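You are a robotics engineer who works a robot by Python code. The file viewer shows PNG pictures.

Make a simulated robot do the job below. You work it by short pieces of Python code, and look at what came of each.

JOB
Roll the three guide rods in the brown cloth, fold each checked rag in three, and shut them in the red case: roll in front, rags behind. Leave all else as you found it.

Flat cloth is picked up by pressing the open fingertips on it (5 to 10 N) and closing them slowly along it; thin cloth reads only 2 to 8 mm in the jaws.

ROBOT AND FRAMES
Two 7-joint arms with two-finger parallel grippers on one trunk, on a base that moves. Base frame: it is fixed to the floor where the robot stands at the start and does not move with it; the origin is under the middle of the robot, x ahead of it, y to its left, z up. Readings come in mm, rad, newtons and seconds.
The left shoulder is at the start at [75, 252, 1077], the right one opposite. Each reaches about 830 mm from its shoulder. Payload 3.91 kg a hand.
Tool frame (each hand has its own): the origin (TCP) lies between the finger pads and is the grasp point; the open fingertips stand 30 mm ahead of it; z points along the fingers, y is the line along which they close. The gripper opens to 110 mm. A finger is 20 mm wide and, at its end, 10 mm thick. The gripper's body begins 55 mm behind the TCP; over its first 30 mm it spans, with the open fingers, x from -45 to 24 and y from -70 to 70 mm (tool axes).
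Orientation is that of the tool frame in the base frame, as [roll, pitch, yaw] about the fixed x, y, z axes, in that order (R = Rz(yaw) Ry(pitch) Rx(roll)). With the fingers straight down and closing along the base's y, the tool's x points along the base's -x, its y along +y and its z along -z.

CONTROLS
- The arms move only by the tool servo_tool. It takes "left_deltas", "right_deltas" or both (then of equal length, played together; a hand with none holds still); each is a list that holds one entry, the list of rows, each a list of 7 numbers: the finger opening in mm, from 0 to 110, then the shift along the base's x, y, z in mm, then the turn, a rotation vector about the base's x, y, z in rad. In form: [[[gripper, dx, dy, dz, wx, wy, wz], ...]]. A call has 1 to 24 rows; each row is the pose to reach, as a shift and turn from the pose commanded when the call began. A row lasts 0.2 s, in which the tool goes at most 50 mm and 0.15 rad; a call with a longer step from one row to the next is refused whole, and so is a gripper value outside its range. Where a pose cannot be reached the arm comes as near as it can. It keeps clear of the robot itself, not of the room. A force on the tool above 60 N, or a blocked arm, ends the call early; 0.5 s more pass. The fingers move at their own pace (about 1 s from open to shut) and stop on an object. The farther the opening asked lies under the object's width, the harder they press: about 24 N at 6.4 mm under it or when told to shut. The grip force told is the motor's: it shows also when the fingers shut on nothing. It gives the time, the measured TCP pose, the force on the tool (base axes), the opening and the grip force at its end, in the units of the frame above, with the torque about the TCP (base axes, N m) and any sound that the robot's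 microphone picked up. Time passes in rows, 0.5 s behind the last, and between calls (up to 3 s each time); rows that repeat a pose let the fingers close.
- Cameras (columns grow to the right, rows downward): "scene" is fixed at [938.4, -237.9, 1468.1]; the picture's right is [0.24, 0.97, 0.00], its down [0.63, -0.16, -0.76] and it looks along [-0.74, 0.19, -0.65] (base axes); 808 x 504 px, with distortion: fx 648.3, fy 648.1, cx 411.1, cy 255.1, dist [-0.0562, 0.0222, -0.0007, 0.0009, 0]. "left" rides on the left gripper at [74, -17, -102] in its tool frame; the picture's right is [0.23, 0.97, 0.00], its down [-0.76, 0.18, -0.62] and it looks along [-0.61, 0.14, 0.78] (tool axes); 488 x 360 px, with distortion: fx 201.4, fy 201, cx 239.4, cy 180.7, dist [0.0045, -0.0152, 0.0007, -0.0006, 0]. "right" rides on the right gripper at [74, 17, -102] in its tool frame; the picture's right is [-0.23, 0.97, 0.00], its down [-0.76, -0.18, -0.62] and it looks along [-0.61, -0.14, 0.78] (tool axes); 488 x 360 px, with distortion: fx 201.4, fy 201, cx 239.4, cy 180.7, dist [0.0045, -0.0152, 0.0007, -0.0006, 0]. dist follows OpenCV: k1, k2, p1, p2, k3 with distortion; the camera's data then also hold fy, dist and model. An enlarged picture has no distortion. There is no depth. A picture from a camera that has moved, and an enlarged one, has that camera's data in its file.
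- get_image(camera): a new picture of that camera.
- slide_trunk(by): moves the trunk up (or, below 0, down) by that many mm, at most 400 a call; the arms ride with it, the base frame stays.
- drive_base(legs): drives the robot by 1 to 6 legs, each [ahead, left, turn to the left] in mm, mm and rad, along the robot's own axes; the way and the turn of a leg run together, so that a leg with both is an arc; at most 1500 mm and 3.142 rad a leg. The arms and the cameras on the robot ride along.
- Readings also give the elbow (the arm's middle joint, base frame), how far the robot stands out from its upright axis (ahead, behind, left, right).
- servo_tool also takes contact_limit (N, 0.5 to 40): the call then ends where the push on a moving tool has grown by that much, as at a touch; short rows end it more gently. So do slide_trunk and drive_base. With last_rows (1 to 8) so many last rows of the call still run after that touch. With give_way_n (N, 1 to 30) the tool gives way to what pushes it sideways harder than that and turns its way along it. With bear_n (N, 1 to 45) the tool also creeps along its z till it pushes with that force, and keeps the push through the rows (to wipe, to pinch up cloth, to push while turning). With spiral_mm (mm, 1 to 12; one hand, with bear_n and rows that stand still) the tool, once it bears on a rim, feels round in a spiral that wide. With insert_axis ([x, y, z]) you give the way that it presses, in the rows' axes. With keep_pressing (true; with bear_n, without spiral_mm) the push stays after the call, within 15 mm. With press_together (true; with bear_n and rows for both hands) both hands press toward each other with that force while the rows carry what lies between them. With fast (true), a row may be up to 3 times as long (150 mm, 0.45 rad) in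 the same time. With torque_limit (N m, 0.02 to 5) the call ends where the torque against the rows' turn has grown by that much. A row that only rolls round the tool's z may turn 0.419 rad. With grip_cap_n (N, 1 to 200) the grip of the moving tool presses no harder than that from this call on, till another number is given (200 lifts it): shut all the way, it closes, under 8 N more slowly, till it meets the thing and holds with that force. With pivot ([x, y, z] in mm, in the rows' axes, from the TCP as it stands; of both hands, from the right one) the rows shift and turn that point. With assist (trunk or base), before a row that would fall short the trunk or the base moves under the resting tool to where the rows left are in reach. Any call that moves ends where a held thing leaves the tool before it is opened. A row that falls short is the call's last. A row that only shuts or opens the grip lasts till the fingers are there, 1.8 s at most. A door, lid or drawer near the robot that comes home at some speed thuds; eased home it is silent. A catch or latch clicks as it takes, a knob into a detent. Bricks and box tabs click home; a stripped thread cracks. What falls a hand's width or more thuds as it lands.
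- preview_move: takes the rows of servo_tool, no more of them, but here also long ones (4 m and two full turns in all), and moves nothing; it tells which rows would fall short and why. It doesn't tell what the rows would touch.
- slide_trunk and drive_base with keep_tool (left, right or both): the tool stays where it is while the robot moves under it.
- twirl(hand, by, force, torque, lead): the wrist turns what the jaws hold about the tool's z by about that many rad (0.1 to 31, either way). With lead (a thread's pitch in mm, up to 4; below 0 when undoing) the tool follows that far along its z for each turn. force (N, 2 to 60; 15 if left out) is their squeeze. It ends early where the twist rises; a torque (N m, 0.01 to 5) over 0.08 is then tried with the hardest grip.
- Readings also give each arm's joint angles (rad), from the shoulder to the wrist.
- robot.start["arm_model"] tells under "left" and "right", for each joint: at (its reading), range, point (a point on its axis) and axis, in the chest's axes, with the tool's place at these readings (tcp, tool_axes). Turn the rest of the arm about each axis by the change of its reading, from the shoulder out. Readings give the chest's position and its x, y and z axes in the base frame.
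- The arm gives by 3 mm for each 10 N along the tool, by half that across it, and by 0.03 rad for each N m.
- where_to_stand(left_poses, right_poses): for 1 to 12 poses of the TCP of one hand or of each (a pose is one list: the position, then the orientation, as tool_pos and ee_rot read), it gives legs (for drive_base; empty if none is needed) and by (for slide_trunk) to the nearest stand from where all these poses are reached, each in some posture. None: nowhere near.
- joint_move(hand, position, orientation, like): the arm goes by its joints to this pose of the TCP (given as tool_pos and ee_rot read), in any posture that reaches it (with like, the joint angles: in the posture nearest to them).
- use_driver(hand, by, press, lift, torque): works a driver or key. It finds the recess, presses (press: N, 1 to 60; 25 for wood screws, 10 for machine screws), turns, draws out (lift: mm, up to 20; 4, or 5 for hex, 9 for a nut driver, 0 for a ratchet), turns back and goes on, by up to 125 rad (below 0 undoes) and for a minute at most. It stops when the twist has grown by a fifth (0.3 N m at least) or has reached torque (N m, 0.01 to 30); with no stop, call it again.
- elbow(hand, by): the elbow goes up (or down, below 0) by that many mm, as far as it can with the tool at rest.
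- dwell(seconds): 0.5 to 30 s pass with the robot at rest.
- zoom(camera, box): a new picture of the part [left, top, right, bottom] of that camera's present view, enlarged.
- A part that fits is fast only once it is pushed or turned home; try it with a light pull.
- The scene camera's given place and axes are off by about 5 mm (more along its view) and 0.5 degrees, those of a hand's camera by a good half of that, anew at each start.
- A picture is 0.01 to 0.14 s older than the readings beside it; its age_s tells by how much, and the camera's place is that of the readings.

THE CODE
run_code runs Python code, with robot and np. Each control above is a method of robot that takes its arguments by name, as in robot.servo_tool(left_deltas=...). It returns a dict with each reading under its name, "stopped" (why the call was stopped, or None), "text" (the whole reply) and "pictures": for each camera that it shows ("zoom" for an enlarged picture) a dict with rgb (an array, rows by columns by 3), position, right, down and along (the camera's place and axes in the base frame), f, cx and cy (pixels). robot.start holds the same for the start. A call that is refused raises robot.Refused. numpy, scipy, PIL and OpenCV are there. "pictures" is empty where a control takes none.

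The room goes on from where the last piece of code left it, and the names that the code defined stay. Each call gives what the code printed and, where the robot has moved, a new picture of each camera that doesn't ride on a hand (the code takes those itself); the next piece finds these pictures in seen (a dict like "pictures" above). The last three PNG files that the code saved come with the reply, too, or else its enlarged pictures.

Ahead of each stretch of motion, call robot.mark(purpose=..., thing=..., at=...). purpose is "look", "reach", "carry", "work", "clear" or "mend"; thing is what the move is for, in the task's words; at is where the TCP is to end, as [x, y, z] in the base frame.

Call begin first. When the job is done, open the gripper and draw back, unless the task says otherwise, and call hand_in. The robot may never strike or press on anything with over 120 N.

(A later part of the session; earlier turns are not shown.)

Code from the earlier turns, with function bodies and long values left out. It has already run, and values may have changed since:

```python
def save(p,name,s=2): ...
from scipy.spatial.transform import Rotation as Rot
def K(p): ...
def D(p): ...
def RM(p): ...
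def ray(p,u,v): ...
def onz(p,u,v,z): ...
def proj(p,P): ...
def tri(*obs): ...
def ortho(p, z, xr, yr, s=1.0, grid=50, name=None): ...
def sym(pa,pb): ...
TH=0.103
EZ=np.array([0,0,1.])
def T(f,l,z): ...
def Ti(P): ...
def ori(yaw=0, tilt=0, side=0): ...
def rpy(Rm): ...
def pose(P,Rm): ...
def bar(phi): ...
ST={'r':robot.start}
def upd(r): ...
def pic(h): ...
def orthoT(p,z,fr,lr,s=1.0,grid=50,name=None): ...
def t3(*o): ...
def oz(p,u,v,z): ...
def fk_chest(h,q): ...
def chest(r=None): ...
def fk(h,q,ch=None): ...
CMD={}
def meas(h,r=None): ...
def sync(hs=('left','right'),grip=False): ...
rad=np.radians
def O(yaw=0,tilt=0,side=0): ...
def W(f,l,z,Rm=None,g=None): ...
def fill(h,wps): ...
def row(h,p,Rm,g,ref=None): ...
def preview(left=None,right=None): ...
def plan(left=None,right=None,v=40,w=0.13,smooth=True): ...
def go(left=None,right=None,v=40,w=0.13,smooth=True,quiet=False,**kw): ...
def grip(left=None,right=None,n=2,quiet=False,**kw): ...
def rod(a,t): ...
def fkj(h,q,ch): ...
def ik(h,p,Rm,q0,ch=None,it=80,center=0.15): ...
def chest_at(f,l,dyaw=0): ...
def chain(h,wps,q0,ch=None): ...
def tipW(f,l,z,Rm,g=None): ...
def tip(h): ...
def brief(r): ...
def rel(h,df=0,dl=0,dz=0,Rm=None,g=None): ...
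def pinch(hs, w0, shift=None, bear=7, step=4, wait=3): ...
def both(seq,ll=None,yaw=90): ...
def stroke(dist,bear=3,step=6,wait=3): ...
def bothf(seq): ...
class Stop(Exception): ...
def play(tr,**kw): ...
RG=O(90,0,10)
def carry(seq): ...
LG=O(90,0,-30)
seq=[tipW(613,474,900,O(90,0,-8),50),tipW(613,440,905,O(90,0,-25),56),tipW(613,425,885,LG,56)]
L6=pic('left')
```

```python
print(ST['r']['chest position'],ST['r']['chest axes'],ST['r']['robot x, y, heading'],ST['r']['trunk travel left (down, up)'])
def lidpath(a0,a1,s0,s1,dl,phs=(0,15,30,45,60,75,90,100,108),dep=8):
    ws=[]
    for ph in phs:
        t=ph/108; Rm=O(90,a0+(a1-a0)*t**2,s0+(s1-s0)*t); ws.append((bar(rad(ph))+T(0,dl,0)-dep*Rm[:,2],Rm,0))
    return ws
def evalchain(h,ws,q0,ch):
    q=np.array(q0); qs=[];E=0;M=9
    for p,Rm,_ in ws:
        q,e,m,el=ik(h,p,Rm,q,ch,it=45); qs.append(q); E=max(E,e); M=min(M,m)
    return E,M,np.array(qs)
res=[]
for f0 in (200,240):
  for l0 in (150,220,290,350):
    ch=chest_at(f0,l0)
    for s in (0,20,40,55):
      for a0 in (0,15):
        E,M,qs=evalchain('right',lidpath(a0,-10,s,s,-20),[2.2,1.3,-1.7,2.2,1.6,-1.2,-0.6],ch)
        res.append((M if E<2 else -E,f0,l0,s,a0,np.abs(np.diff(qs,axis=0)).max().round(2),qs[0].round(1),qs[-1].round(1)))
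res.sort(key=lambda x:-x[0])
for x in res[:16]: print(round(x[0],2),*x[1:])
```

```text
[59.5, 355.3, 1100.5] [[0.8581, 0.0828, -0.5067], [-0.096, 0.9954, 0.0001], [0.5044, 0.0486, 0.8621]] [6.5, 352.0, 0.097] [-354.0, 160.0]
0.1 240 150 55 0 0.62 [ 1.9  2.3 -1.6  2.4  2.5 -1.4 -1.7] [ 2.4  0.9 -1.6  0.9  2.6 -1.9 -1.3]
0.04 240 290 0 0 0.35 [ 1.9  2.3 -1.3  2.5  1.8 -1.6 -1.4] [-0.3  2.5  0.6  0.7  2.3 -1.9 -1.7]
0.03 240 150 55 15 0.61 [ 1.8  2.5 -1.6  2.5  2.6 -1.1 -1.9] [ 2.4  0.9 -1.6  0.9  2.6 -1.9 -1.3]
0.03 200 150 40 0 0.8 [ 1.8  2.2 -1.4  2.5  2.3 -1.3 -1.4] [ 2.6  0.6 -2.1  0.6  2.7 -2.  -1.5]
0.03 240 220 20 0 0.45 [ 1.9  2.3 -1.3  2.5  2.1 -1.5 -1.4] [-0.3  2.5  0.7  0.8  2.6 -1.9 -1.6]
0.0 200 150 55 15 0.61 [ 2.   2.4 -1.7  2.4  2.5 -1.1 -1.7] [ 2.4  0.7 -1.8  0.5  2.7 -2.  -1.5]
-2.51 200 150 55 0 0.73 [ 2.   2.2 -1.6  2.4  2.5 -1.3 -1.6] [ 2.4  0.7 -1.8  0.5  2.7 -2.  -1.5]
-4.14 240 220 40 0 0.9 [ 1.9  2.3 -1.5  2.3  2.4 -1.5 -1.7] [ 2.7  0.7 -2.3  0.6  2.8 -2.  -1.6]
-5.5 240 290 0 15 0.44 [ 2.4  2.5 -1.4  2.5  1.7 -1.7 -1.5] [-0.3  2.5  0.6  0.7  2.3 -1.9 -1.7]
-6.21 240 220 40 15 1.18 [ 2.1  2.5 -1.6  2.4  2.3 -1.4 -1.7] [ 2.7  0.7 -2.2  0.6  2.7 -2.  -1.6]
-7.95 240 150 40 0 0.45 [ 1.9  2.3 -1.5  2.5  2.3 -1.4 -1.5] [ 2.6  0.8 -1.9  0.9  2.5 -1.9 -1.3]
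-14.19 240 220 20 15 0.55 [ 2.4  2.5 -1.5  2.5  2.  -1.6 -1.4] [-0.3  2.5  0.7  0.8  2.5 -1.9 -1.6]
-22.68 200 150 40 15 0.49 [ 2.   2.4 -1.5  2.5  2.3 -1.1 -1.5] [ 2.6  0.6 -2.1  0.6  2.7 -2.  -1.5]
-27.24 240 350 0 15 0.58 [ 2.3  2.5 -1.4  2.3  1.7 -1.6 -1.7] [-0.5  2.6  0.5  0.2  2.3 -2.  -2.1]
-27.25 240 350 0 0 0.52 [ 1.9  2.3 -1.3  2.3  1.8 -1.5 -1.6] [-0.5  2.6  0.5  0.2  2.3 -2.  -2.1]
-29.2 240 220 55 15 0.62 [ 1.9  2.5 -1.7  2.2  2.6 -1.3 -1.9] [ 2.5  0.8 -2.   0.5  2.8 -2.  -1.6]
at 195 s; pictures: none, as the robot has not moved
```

```python
sync(['right'])
for a0,s0,s1 in ((10,0,0),(10,-20,-20),(10,15,15),(20,0,-15)):
    ws=lidpath(a0,-10,s0,s1,0,phs=(0,15,30,45,60,70,80,90))
    pre=(ws[0][0]-60*ws[0][1][:,2],ws[0][1],44)
    print(a0,s0,s1); preview(right=[pre]+ws)
    chain('right',[pre]+ws[:6:2],ST['r']['right_joint angles'])
```

```text
10 0 0
right hand would fall short: row 8, 9 (row 8: joint 6 at its end (1 is at the shoulder); short by 41.0 mm and 0.035 rad; no clear posture reaches the last pose from here; it does with the base 200.0 mm ahead and 0.0 to the left; with assist the robot looks for a place from which the rows are in reach)
   [ 399. -186. 1013.] [ 1.2   1.96 -0.58  2.01  1.87 -1.39 -1.37] err 0 margin 0.51 [  59. -218. 1193.]
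   [ 410. -186.  954.] [ 1.17  1.91 -0.69  2.03  1.76 -1.26 -1.34] err 0 margin 0.49 [  73. -225. 1178.]
   [ 466. -186. 1078.] [ 0.58  1.98  0.1   1.71  1.98 -1.51 -1.41] err 0 margin 0.50 [ 132. -209. 1228.]
   [ 577. -186. 1158.] [-0.12  2.3   0.7   0.99  2.09 -1.73 -1.63] err 0 margin 0.27 [ 270. -142. 1264.]
10 -20 -20
right hand would fall short: row 8, 9 (row 8: the arm is stretched; short by 11.0 mm and 0.017 rad; no clear posture reaches the last pose from here; it does with the base 200.0 mm ahead and 0.0 to the left; with assist the robot looks for a place from which the rows are in reach)
   [ 399. -163. 1009.] [ 0.96  2.01 -0.35  2.24  1.56 -1.42 -1.08] err 0 margin 0.28 [  81. -211. 1221.]
   [ 410. -183.  953.] [ 0.92  1.94 -0.48  2.2   1.41 -1.32 -1.06] err 0 margin 0.31 [  93. -220. 1199.]
   [ 466. -183. 1078.] [ 0.53  2.06  0.13  1.89  1.7  -1.51 -1.24] err 0 margin 0.50 [ 139. -196. 1251.]
   [ 577. -183. 1158.] [-0.07  2.3   0.7   1.23  1.78 -1.7  -1.48] err 0 margin 0.26 [ 263. -140. 1273.]
10 15 15
right hand would fall short: row 7, 8, 9 (row 7: joint 6 at its end (1 is at the shoulder); short by 19.0 mm and 0.017 rad; no clear posture reaches the last pose from here; it does with the base 200.0 mm ahead and 0.0 to the left; with assist the robot looks for a place from which the rows are in reach)
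   [ 399. -203. 1011.] [ 1.31  1.91 -0.71  1.81  2.09 -1.43 -1.56] err 0 margin 0.58 [  59. -224. 1173.]
   [ 410. -188.  954.] [ 1.3   1.87 -0.84  1.88  2.02 -1.28 -1.53] err 0 margin 0.64 [  69. -229. 1160.]
   [ 466. -188. 1078.] [ 2.47  1.48 -1.45  1.57  1.86 -1.87 -1.35] err 0 margin 0.14 [ 165. -234. 1116.]
   [ 577. -188. 1158.] [ 2.83  0.9  -2.12  0.78  2.13 -1.89 -1.68] err 0 margin 0.12 [ 289. -150. 1231.]
20 0 -15
right hand would fall short: row 8, 9 (row 8: the arm is stretched; short by 12.0 mm and 0.017 rad; no clear posture reaches the last pose from here; it does with the base 200.0 mm ahead and 0.0 to the left; with assist the robot looks for a place from which the rows are in reach)
   [ 388. -186. 1010.] [ 1.54  2.02 -0.87  2.12  1.79 -1.25 -1.38] err 0 margin 0.39 [  16. -214. 1172.]
   [ 408. -186.  954.] [ 1.4   1.97 -0.93  2.12  1.69 -1.08 -1.34] err 0 margin 0.40 [  39. -221. 1173.]
   [ 464. -185. 1078.] [ 1.98  1.53 -0.92  1.85  1.55 -1.81 -1.29] err 0 margin 0.20 [ 147. -237. 1104.]
   [ 576. -185. 1158.] [ 2.74  1.04 -1.74  1.22  1.56 -1.87 -1.47] err 0 margin 0.14 [ 267. -179. 1201.]
at 195 s; pictures: scene
```

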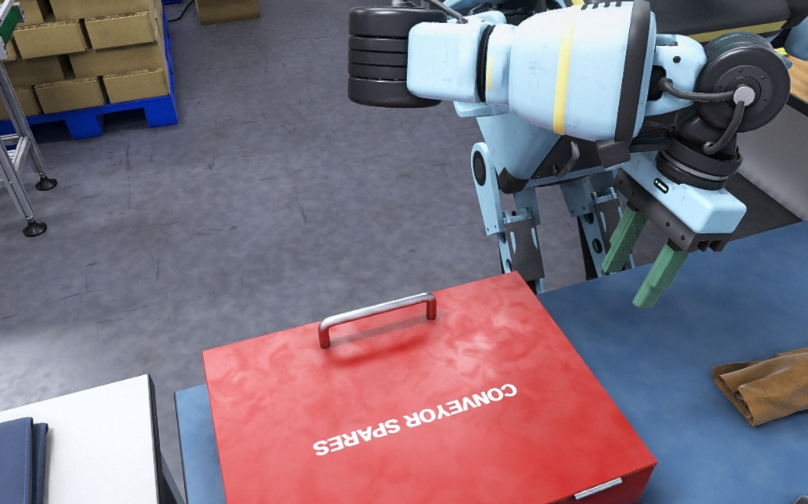

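```python
def drive_to(f,l,keep=None,dyaw=0):
    rb=np.array(ST['r']['robot x, y, heading']); d=T(f,l,0)[:2]-rb[:2]; turn=TH+dyaw-rb[2]
    if abs(turn)<0.015: turn=0.0
    a=-(rb[2]+turn/2); dl=np.array([[np.cos(a),-np.sin(a)],[np.sin(a),np.cos(a)]])@d
    kw={'keep_tool':keep} if keep else {}
    r=upd(robot.drive_base(legs=[[float(dl[0]),float(dl[1]),float(turn)]],**kw)); sync()
    rb=r['robot x, y, heading']; print('base',Ti([rb[0],rb[1],0]).round()[:2],rb[2],'stopped:',r['stopped']); brief(r)
    if r['stopped'] or 'leant' in r['text']: raise Stop(r['text'][-300:])
    return r
ws=lidpath(5,-10,-15,-15,10,phs=(0,30,60,70)); chain('right',ws,ST['r']['right_joint angles'],chest_at(35,190))
print(); chain('right',lidpath(5,-10,-15,-15,10,phs=(60,75,90,100,108)),[2.6,1,-1.8,1.5,1.6,-1.8,-1],chest_at(255,190))
print(); chain('left',[CMD['left']],ST['r']['left_joint angles'],chest_at(35,190));chain('left',[CMD['left']],ST['r']['left_joint angles'],chest_at(255,190))
```

```text
[ 410. -174.  954.] [ 2.45  1.3  -1.78  2.36  1.52 -1.78 -0.55] err 0 margin 0.15 [ 216. -377. 1124.]
   [ 466. -174. 1078.] [ 2.85  1.08 -1.93  2.02  1.78 -1.87 -0.73] err 0 margin 0.12 [ 244. -345. 1205.]
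   [ 577. -174. 1158.] [ 2.84  0.72 -1.99  1.35  1.84 -1.91 -1.07] err 0 margin 0.10 [ 311. -262. 1263.]
   [ 622. -174. 1170.] [ 2.81  0.54 -2.09  1.03  1.89 -1.9  -1.25] err 0 margin 0.11 [ 342. -213. 1273.]

   [ 577. -174. 1158.] [ 2.97  1.17 -1.73  2.14  2.12 -2.01 -0.56] err 51 margin 0.00 [ 430. -359. 1207.]
   [ 645. -174. 1174.] [ 2.97  1.02 -1.87  1.88  2.02 -2.01 -0.74] err 41 margin 0.00 [ 461. -332. 1236.]
   [ 714. -174. 1172.] [ 2.97  0.84 -2.02  1.6   1.98 -2.01 -0.92] err 13 margin 0.00 [ 492. -294. 1266.]
   [ 759. -174. 1160.] [ 2.91  0.73 -2.08  1.4   1.97 -2.   -1.03] err 0 margin 0.01 [ 518. -266. 1273.]
   [ 793. -174. 1146.] [ 2.92  0.58 -2.3   1.23  2.08 -1.9  -1.16] err 0 margin 0.04 [ 537. -229. 1289.]

   [611. 421. 874.] [ 1.86  0.84 -1.35  1.48 -1.3   1.3  -1.01] err 0 margin 0.71 [ 343.  669. 1037.]
   [611. 421. 874.] [ 1.4   1.32 -1.    2.36 -1.46  1.17 -0.64] err 0 margin 0.15 [ 417.  756. 1034.]
at 195 s; pictures: none, as the robot has not moved
```

```python
def chest_at(f,l,dyaw=0,up=None):
    # up: trunk height above the start's
    if up is None: up=174-ST['r']['trunk travel left (down, up)'][1]
    pit=0.547-0.0011*up; x=58.2-0.36*up; z=1087.6+0.93*up
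    Rz=Rot.from_rotvec(EZ*(TH+dyaw)).as_matrix()
    return T(f,l,0)+Rz@np.array([x,0,z]),Rz@Rot.from_rotvec([0,pit,0]).as_matrix()
res=[]
for up in (90,160):
 for f0 in (200,250,290):
  for l0 in (130,200,270,350):
    ch=chest_at(f0,l0,up=up)
    for s in (-15,10,35):
        E,M,qs=evalchain('right',lidpath(0,-10,s,s,0,phs=(0,20,40,60,75,90,108)),[2.2,1.3,-1.7,2.2,1.6,-1.2,-0.6],ch)
        q,e,m,el=ik('left',CMD['left'][0],CMD['left'][1],ST['r']['left_joint angles'],ch,it=45)
        res.append((M if E<2 else -E,up,f0,l0,s,np.abs(np.diff(qs,axis=0)).max().round(2),qs[0].round(1),qs[-1].round(1),round(m,2)))
res.sort(key=lambda x:-x[0])
for x in res[:16]: print(round(x[0],2),*x[1:])
```

```text
0.25 160 290 350 10 0.55 [ 1.2  2.2 -1.6  2.2  1.8 -0.8 -1.7] [-0.7  2.3  0.8  0.8  2.2 -1.7 -1.8] 0.4
0.18 90 290 350 10 0.48 [ 1.6  2.4 -1.5  2.3  1.8 -1.2 -1.8] [-0.4  2.3  0.6  0.8  2.3 -1.8 -1.8] 0.21
0.18 160 290 270 35 0.78 [ 1.4  2.1 -1.7  2.2  2.2 -1.  -2. ] [ 2.2  0.9 -2.   0.8  2.4 -1.8 -1.7] 0.36
0.17 160 250 200 35 0.68 [ 1.3  2.  -1.6  2.3  2.1 -0.8 -1.7] [ 2.2  0.8 -1.8  0.8  2.3 -1.8 -1.5] 0.51
0.15 90 290 270 35 0.7 [ 1.5  2.3 -1.6  2.2  2.3 -1.2 -2. ] [-0.5  2.2  0.9  0.9  2.6 -1.9 -1.6] 0.17
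0.12 160 250 270 10 0.96 [ 1.2  2.1 -1.4  2.4  1.6 -0.9 -1.3] [ 2.3  0.7 -2.   0.8  2.1 -1.8 -1.6] 0.49
0.11 160 250 350 -15 0.57 [ 1.1  2.1 -1.4  2.4  1.1 -1.  -1. ] [-0.8  2.4  1.   0.8  1.7 -1.7 -1.6] 0.53
0.11 160 200 130 35 0.75 [ 1.2  1.8 -1.4  2.4  1.9 -0.8 -1.3] [ 2.1  0.5 -1.7  0.5  2.3 -1.8 -1.5] 0.76
0.09 160 290 200 35 0.47 [ 1.2  2.1 -1.7  2.4  2.1 -0.8 -1.8] [ 2.1  1.  -1.7  1.1  2.3 -1.7 -1.4] 0.38
0.08 90 250 200 35 0.88 [ 1.5  2.2 -1.5  2.4  2.2 -1.1 -1.7] [ 2.4  0.8 -1.9  0.9  2.4 -1.8 -1.5] 0.32
0.06 160 290 270 10 0.61 [ 1.1  2.2 -1.5  2.5  1.6 -0.8 -1.4] [-0.6  2.3  0.8  1.1  2.2 -1.7 -1.5] 0.36
0.05 160 200 200 10 1.25 [ 1.2  1.8 -1.3  2.5  1.5 -1.  -0.9] [ 2.2  0.5 -2.   0.4  2.1 -1.8 -1.6] 0.69
0.04 160 290 350 -15 0.54 [ 1.   2.2 -1.5  2.5  1.  -0.9 -1. ] [-0.6  2.3  0.8  1.1  1.8 -1.7 -1.5] 0.4
0.04 90 250 270 35 0.74 [ 1.6  2.2 -1.6  2.2  2.2 -1.2 -1.9] [-0.7  2.4  0.8  0.5  2.7 -2.  -1.8] 0.3
0.04 90 250 270 10 0.58 [ 1.5  2.3 -1.4  2.5  1.8 -1.1 -1.4] [-0.5  2.4  0.9  0.9  2.2 -1.8 -1.6] 0.3
0.03 90 250 350 10 0.79 [ 1.5  2.3 -1.4  2.2  1.9 -1.2 -1.7] [-0.7  2.5  0.7  0.3  2.3 -2.  -2. ] 0.34
at 195 s; pictures: none, as the robot has not moved
```

```python
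robot.mark(purpose='reach',thing='handle of the red case',at=T(555,-110,1050).tolist())
r=go(right=[W(555,-110,1050,O(90,0,20),44)],quiet=True)
r=upd(robot.slide_trunk(by=150,keep_tool='both')); sync(); brief(r); print(r['stopped'],r['chest position'],r['chest axes'],r['trunk travel left (down, up)'])
assert not r['stopped']
r=drive_to(250,200,keep='both'); print(r['stands out'],r['chest position'])
```

```text
t=199.4 left: T[610.2 420.9 873.5] tip[610.1 405.8 847.6] w=18.4 g=24.4 F=[0.2 1.1 5.9] q=[1.41, 0.3, -1.66, 0.9, -1.2, 0.96, -1.17] el=[ 363.  666. 1144.]
   right: T[ 554.8 -109.7 1048.2] tip[ 554.6  -99.7 1019.9] w=44.3 g=0.1 F=[ 0.1 -0.2 -0.3] q=[1.9, 1.0, -1.94, 1.12, 2.1, -1.39, -1.54] el=[ 251. -171. 1274.]
None [-3.8, 349.4, 1254.8] [[0.9817, 0.0946, -0.165], [-0.0959, 0.9954, 0.0], [0.1643, 0.0158, 0.9863]] [-504.0, 10.0]
base [247. 201.] 0.099 stopped: None
t=205.2 left: T[612.8 423.4 874.1] tip[612.7 408.5 848.1] w=18.4 g=23.8 F=[-0.4  0.   1. ] q=[1.38, 1.06, -1.82, 1.92, -1.52, 0.73, -0.87] el=[ 437.  728. 1181.]
   right: T[ 558.7 -107.1 1049.5] tip[ 558.6  -97.1 1021.2] w=44.3 g=0.0 F=[ 0.1  0.2 -0.3] q=[1.99, 1.43, -1.93, 2.28, 1.77, -1.23, -0.78] el=[ 333. -378. 1261.]
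[420.0, 280.0, 600.0, 650.0] [220.0, 223.9, 1255.5]
at 205 s; pictures: scene
```

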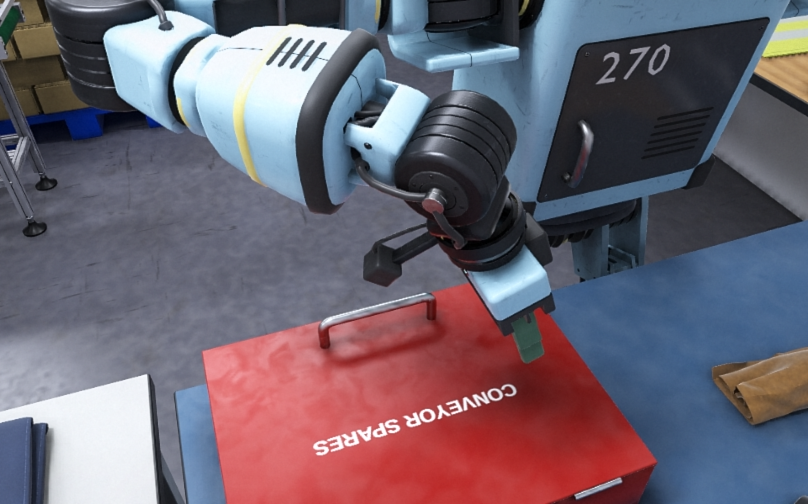

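```python
_u=np.array([0,14,164.]); _px=np.polyfit(_u,[58.2,53.1,-5],2); _pz=np.polyfit(_u,[1087.6,1100.5,1255.2],2); _pp=np.polyfit(_u,[0.547,0.531,0.166],2)
def chest_at(f,l,dyaw=0,up=None):
    if up is None: up=174-ST['r']['trunk travel left (down, up)'][1]
    Rz=Rot.from_rotvec(EZ*(TH+dyaw)).as_matrix()
    return T(f,l,0)+Rz@np.array([np.polyval(_px,up),0,np.polyval(_pz,up)]),Rz@Rot.from_rotvec([0,np.polyval(_pp,up),0]).as_matrix()
for a0,a1,s0,s1 in ((0,-10,35,35),(0,-8,30,45),(0,-8,25,25),(0,-5,30,10),(0,0,35,50)):
    ws=lidpath(a0,a1,s0,s1,0,phs=(0,15,30,45,60,75,90,96,102,108))
    pre=(ws[0][0]+T(0,0,55),ws[0][1],44)
    print(a0,a1,s0,s1); preview(right=[pre]+ws)
ws=lidpath(0,-8,30,45,0,phs=(0,30,60,90,108)); chain('right',ws,ST['r']['right_joint angles'])
```

```text
0 -10 35 35
every row is in reach
0 -8 30 45
every row is in reach
0 -8 25 25
every row is in reach
0 -5 30 10
every row is in reach
0 0 35 50
every row is in reach
   [ 411. -190.  953.] [ 0.85  1.94 -1.45  2.33  1.98 -0.71 -1.58] err 0 margin 0.18 [ 202. -372. 1327.]
   [ 467. -190. 1077.] [ 1.23  1.95 -1.26  2.28  2.21 -1.18 -1.42] err 0 margin 0.23 [ 178. -371. 1308.]
   [ 578. -191. 1156.] [ 0.97  1.56 -0.64  1.91  2.26 -1.53 -1.2 ] err 0 margin 0.48 [ 291. -385. 1255.]
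   [ 714. -191. 1170.] [ 1.74  1.13 -1.4   1.3   2.28 -1.68 -1.33] err 0 margin 0.33 [ 428. -341. 1259.]
   [ 792. -192. 1144.] [ 1.79  0.78 -1.61  0.7   2.38 -1.8  -1.61] err 0 margin 0.21 [ 516. -267. 1266.]
at 205 s; pictures: scene
```

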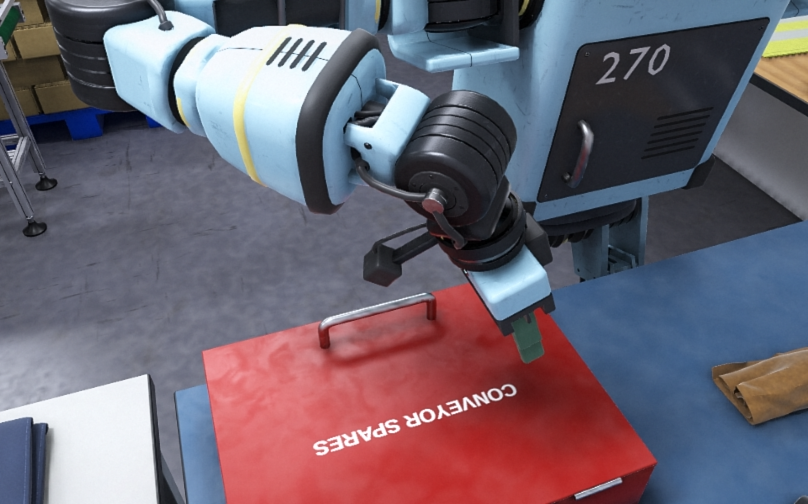

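```python
RH=O(90,0,30)
robot.mark(purpose='reach',thing='handle of the red case',at=(bar(0)-5*RH[:,2]).tolist())
r=go(right=[W(470,-170,1030,O(90,0,27),44),W(411,-205,992,RH,44)],v=35)
R7=pic('right'); save(R7,'r.png'); orthoT(R7,946,(350,500),(-290,-80),4,name='o1.png');
```

```text
t=206.9 left: T[613.1 423.5 873.6] tip[613.  408.5 847.6] w=18.4 g=24.2 F=[-0.6  0.2  0.7] q=[1.39, 1.06, -1.82, 1.93, -1.52, 0.73, -0.87] el=[ 437.  728. 1180.]
   right: T[ 410.7 -204.8  991.7] tip[ 410.8 -189.9  965.7] w=44.3 g=0.0 F=[-0.1 -0.1 -0.1] q=[1.9, 2.12, -2.02, 2.35, 1.81, -1.3, -1.43] el=[ 111. -348. 1215.]
at 207 s; pictures: scene, r.png, o1.png
```

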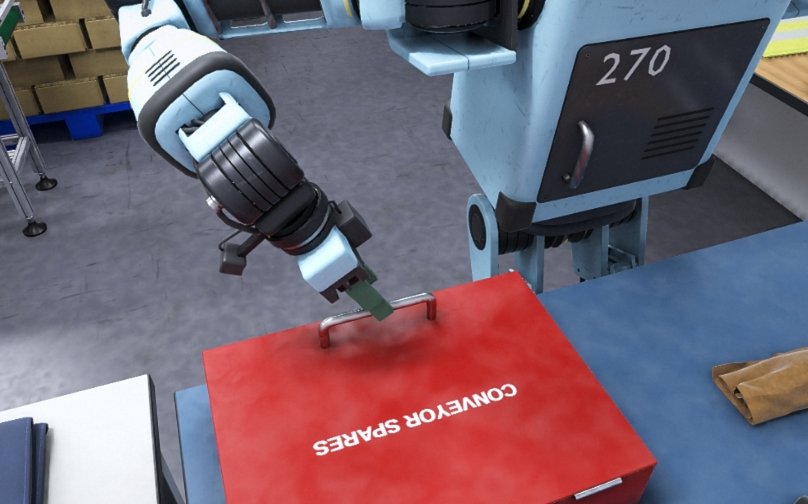

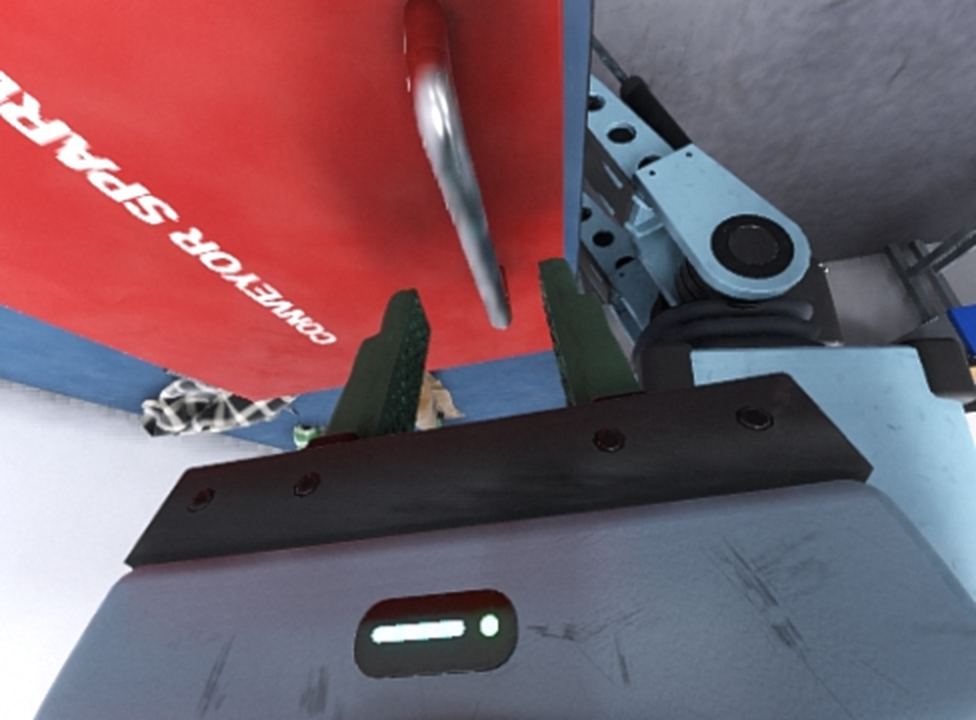

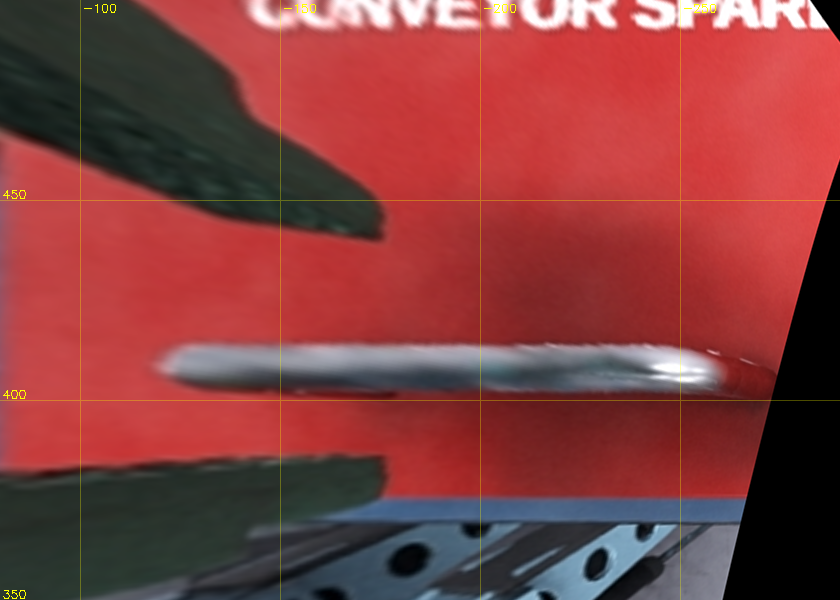

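```python
HF,HZ=668.5,904
def lidW(ph,g=0,dep=5,off=(0,0)):
    t=ph/108; Rm=O(90,-8*t**2,30+12*t); return (bar(rad(ph))+T(off[0],-4,off[1])-dep*Rm[:,2],Rm,g)
r=go(right=[lidW(0,30)],v=20,quiet=True)
r=grip(right=0,n=2,grip_cap_n=16)
robot.mark(purpose='work',thing='open the lid of the red case',at=lidW(105)[0].tolist())
r=go(right=[lidW(p) for p in (4,8,12)],v=12)
r=go(right=[lidW(p) for p in (18,24,30,36)],v=22)
```

```text
t=209.3 left: T[613.2 423.4 873.7] tip[613.1 408.4 847.7] w=18.4 g=24.2 F=[-0.7  0.4  0.9] q=[1.38, 1.06, -1.82, 1.92, -1.52, 0.73, -0.87] el=[ 437.  728. 1181.]
   right: T[ 408.8 -192.9  950.2] tip[ 408.9 -177.9  924.2] w=11.9 g=14.2 F=[ 2.6 -0.4  0.4] q=[1.89, 2.07, -2.19, 2.32, 1.72, -1.16, -1.43] el=[ 124. -355. 1214.]
t=210.7 left: T[613.  423.4 873.9] tip[613.  408.5 847.9] w=18.4 g=24.0 F=[-0.4  0.2  0.7] q=[1.38, 1.06, -1.82, 1.92, -1.52, 0.73, -0.87] el=[ 437.  728. 1181.]
   right: T[ 421.5 -193.  1002.9] tip[ 421.5 -177.5  977.2] w=11.9 g=14.0 F=[-2.5  0.2 -4.7] q=[1.92, 2.08, -2.01, 2.36, 1.84, -1.3, -1.37] el=[ 123. -355. 1214.]
t=212.2 left: T[611.4 423.6 874.1] tip[611.4 408.6 848.1] w=18.4 g=23.8 F=[-0.5  0.3  0.6] q=[1.38, 1.06, -1.82, 1.92, -1.52, 0.73, -0.87] el=[ 437.  728. 1181.]
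   right: T[ 477.7 -192.7 1097.3] tip[ 477.1 -176.  1072.4] w=12.4 g=15.6 F=[-12.6  -1.9   6.2] q=[2.02, 1.89, -1.78, 2.24, 2.1, -1.48, -1.21] el=[ 186. -377. 1225.]
at 212 s; pictures: scene
```

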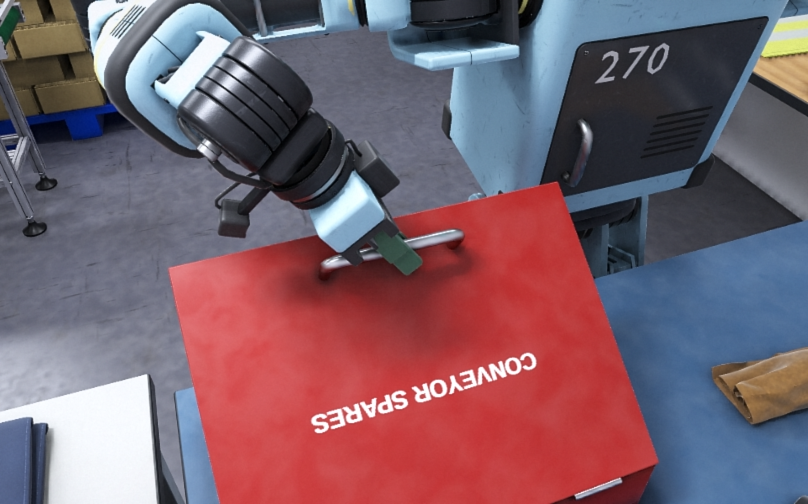

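```python
def lidforce(ph):
    Ft=Ti(ST['r']['right_contact_force']); e=rad(ph+9.2); ur=np.array([-np.cos(e),np.sin(e)]); ut=np.array([np.sin(e),np.cos(e)])
    return Ft[[0,2]]@ur,Ft[[0,2]]@ut
def lidW2(ph,dr,g=0):
    e=rad(ph+9.2); return lidW(ph,g,off=(-np.cos(e)*dr,np.sin(e)*dr))
dr=0; ph=36
for nxt in (54,72,88):
    fr,ft=lidforce(ph); dr+=np.clip(fr*0.22,-4,4); print('ph',ph,'radial %.1f tang %.1f dr %.1f'%(fr,ft,dr))
    if abs(fr)>28 or abs(ft)>15: break
    r=go(right=[lidW2(p,dr) for p in np.linspace(ph,nxt,4)[1:]],v=24,quiet=True); ph=nxt
print(ph,lidforce(ph)); brief(r)
save(pic('right'),'r.png')
```

```text
ph 36 radial 13.3 tang -4.5 dr 2.9
ph 54 radial 9.1 tang -2.5 dr 4.9
ph 72 radial 4.4 tang -1.2 dr 5.9
88 (np.float64(5.036830465535436), np.float64(-2.4166491081413546))
t=216.3 left: T[612.4 423.7 874. ] tip[612.4 408.7 848. ] w=18.4 g=23.5 F=[-0.6  0.8  0.6] q=[1.38, 1.06, -1.82, 1.92, -1.52, 0.73, -0.87] el=[ 437.  728. 1181.]
   right: T[ 701.7 -193.4 1177.6] tip[ 698.6 -174.6 1154.4] w=13.8 g=14.5 F=[-1.8 -1.5  5.3] q=[1.99, 1.15, -1.72, 1.36, 2.34, -1.63, -1.34] el=[ 418. -345. 1289.]
at 216 s; pictures: scene, r.png
```

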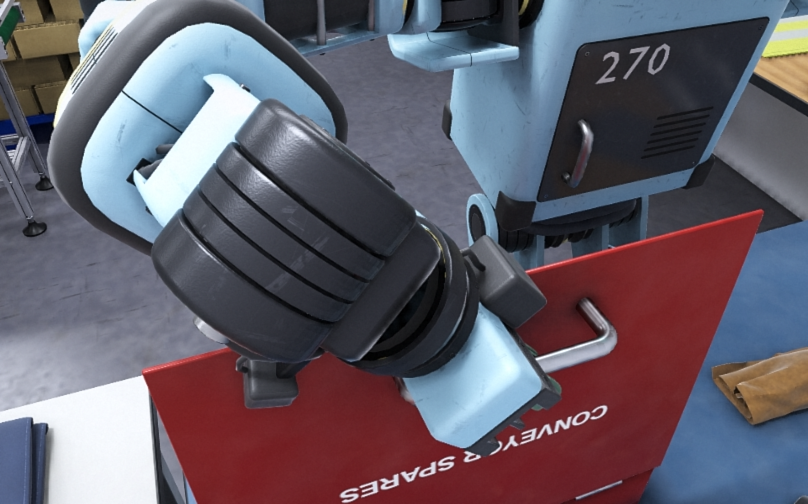

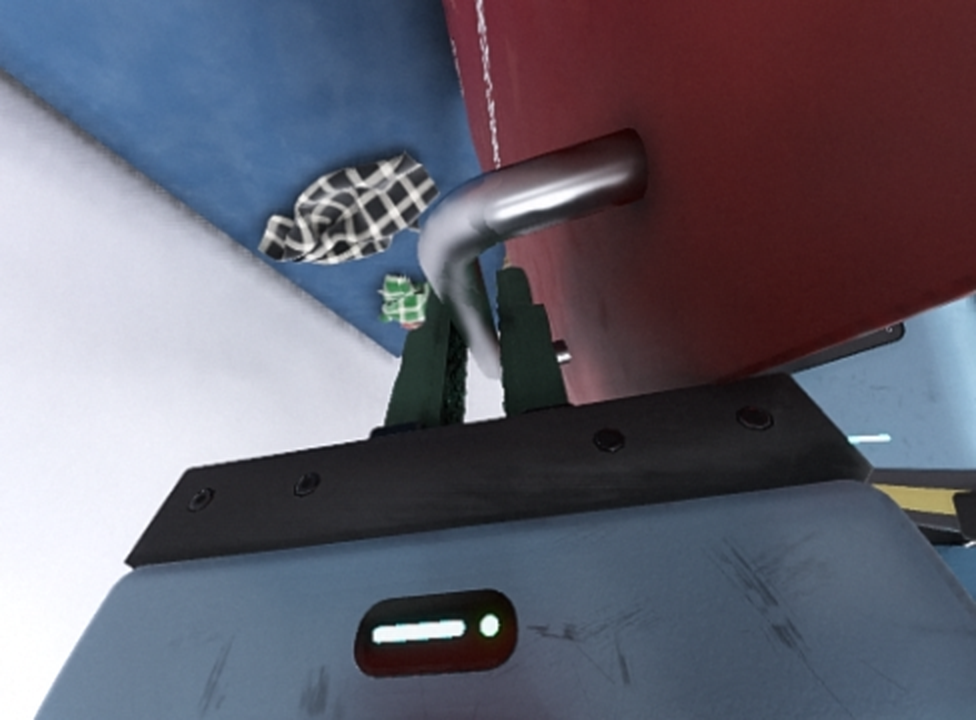

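```python
def lidW3(ph,dr,a,s,g=0):
    e=rad(ph+9.2); Rm=O(90,a,s); return (bar(rad(ph))+T(-np.cos(e)*dr,-4,np.sin(e)*dr)-5*Rm[:,2],Rm,g)
seq=[lidW3(88,8,-5,26),lidW3(90,10,-6,12)]
more=[lidW3(p,10,a,12) for p,a in ((96,-7),(102,-9),(108,-11),(112,-13))]
preview(right=seq+more)
r=go(right=seq,v=20,w=0.08); print(lidforce(90))
save(pic('right'),'r.png')
```

```text
every row is in reach
t=218.1 left: T[613.  423.8 874. ] tip[613.  408.9 848. ] w=18.4 g=24.1 F=[-0.4 -0.1  0.9] q=[1.38, 1.06, -1.82, 1.92, -1.52, 0.73, -0.87] el=[ 437.  728. 1181.]
   right: T[ 712.3 -190.7 1178.6] tip[ 709.1 -184.5 1149.4] w=12.4 g=13.3 F=[-0.1  3.1 -2. ] q=[2.12, 1.04, -1.81, 1.46, 1.99, -1.7, -1.14] el=[ 441. -324. 1320.]
(np.float64(-1.9869262230465794), np.float64(0.24163611594307643))
at 218 s; pictures: scene, r.png
```

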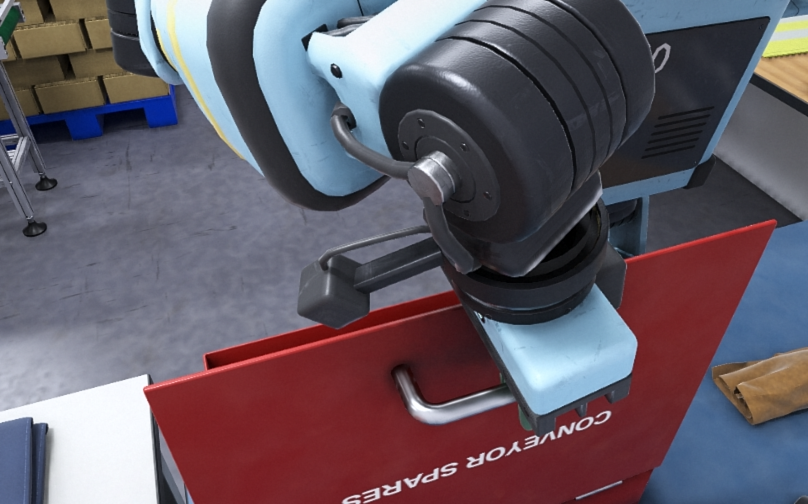

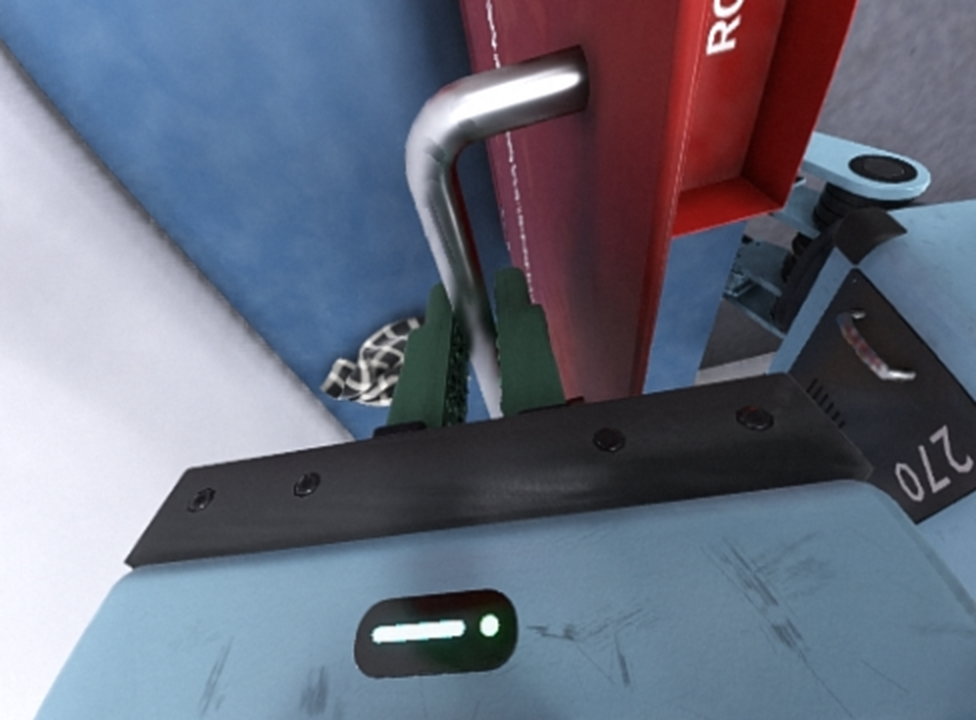

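```python
r=go(right=[lidW3(p,10,a,12) for p,a in ((96,-7),(102,-9),(108,-12),(114,-16))],v=8,contact_limit=5)
p,Rm=meas('right'); b=Ti(p+5*Rm[:,2]); print('angle',np.degrees(np.arctan2(b[2]-HZ,-(b[0]-HF)))-9.2)
save(pic('right'),'r.png')
```

```text
STOPPED stopped in row 10 (right hand): the force on the tool changed by as much as was asked; the commanded pose now 
t=221.7 left: T[612.6 423.6 873.8] tip[612.6 408.6 847.8] w=18.4 g=24.2 F=[-0.9 -0.1  0.8] q=[1.38, 1.06, -1.82, 1.92, -1.52, 0.73, -0.87] el=[ 437.  728. 1181.]
   right: T[ 775.7 -190.7 1160.8] tip[ 770.4 -184.6 1131.9] w=12.4 g=13.8 F=[-1.2 -0.1  0. ] q=[2.03, 0.79, -1.83, 1.05, 2.01, -1.76, -1.31] el=[ 504. -270. 1319.]
angle 103.67858122197133
at 222 s; pictures: scene, r.png
```

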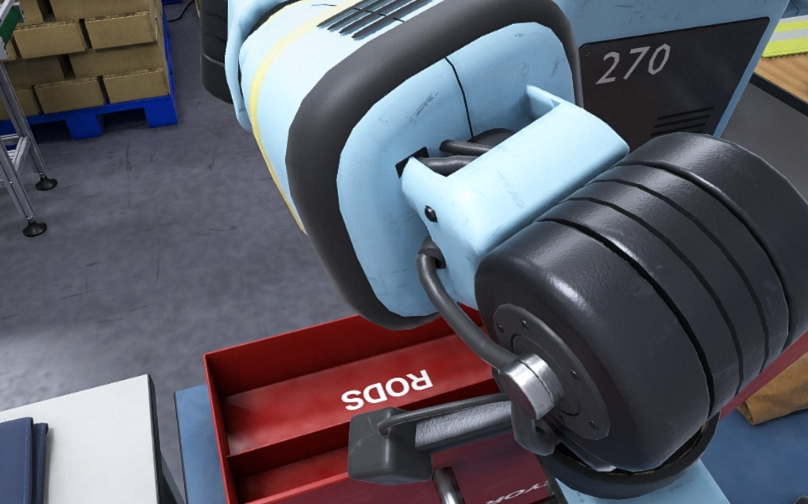

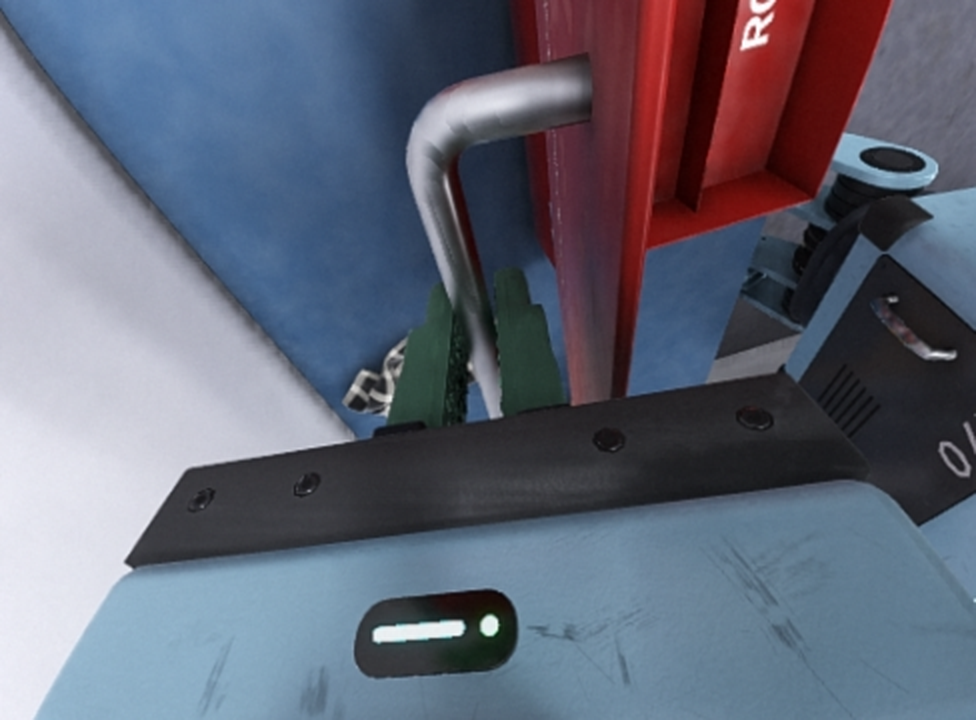

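```python
sync(['right'])
p,Rm,_=CMD['right']
robot.mark(purpose='clear',thing='lid of the red case',at=T(600,60,1150).tolist())
seq=[(p-45*Rm[:,2]+T(3,0,0),Rm,24),W(775,-150,1245,O(90,0,10)),W(700,-90,1240,O(90,0,0)),W(560,-110,1150,O(90,0,0),50)]
preview(right=seq)
r=grip(right=23,n=1,quiet=True,grip_cap_n=200)
r=go(right=seq[:1],v=20)
save(pic('right'),'r.png')
```

```text
every row is in reach
t=223.3 left: T[612.8 423.6 873.7] tip[612.8 408.7 847.7] w=18.4 g=24.1 F=[-0.9  0.2  0.8] q=[1.38, 1.06, -1.82, 1.92, -1.52, 0.73, -0.87] el=[ 437.  728. 1181.]
   right: T[ 786.6 -199.7 1204. ] tip[ 781.3 -193.5 1175.1] w=22.4 g=0.1 F=[-0.2  0.2 -0.3] q=[2.06, 0.72, -1.8, 0.87, 2.0, -1.87, -1.4] el=[ 516. -250. 1333.]
at 223 s; pictures: scene, r.png
```

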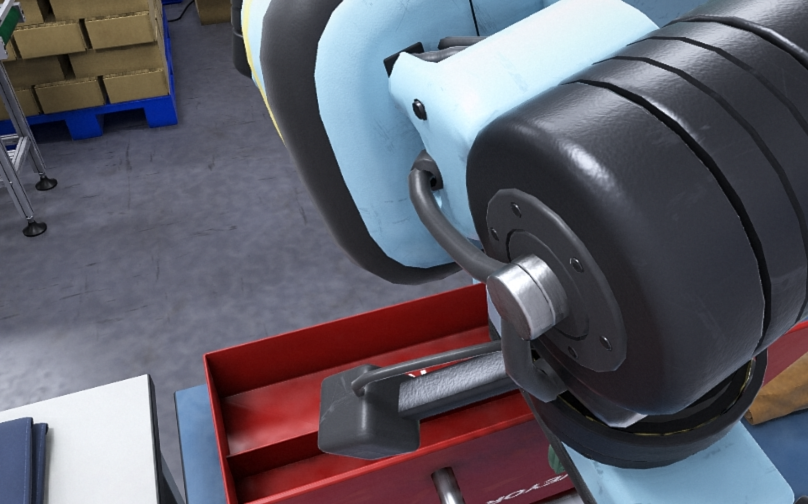

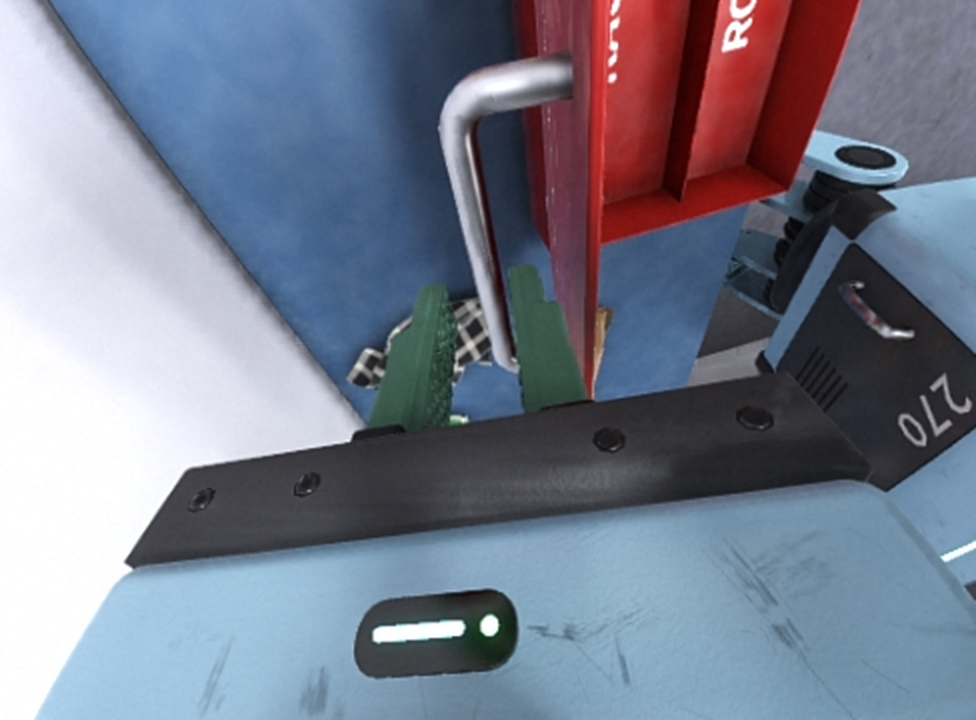

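```python
seq=[W(778,-190,1248,O(90,-3,10)),W(700,-165,1245,O(90,0,3)),W(600,-120,1170,O(90,0,0),50)]
preview(right=seq)
r=go(right=seq,v=40)
R8=pic('right'); save(R8,'r.png')
robot.mark(purpose='reach',thing='roll',at=T(612,330,915).tolist())
seq=[W(610,60,1060,O(90,0,5),50),W(613,240,970,RG,50),tipW(613,330,890,RG,50)]
preview(right=seq)
r=go(right=seq,v=45)
R9=pic('right'); orthoT(R9,858,(520,700),(200,440),3,name='o1.png');
orthoT(R8,826,(330,700),(-420,60),2,name='o2.png');
```

```text
every row is in reach
t=225.2 left: T[612.8 423.6 874. ] tip[612.8 408.7 848. ] w=18.4 g=23.7 F=[-0.5  0.3  1. ] q=[1.38, 1.06, -1.82, 1.92, -1.52, 0.73, -0.87] el=[ 437.  728. 1181.]
   right: T[ 599.9 -119.9 1169.8] tip[ 600.  -119.9 1139.8] w=50.5 g=0.1 F=[-0.1  0.2 -0.3] q=[2.26, 1.18, -1.83, 2.13, 1.86, -1.66, -0.65] el=[ 396. -349. 1324.]
every row is in reach
t=228.2 left: T[612.9 423.3 873.7] tip[612.8 408.4 847.7] w=18.4 g=24.1 F=[-0.6  1.   0.7] q=[1.38, 1.06, -1.82, 1.92, -1.52, 0.73, -0.87] el=[ 437.  727. 1181.]
   right: T[612.3 324.2 919.3] tip[612.1 329.5 889.8] w=50.5 g=0.1 F=[-0.  -0.1 -0.2] q=[1.64, -0.09, -1.92, 1.48, 1.52, -1.04, -0.0] el=[ 586.    3. 1214.]
at 228 s; pictures: scene, r.png, o1.png, o2.png
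```

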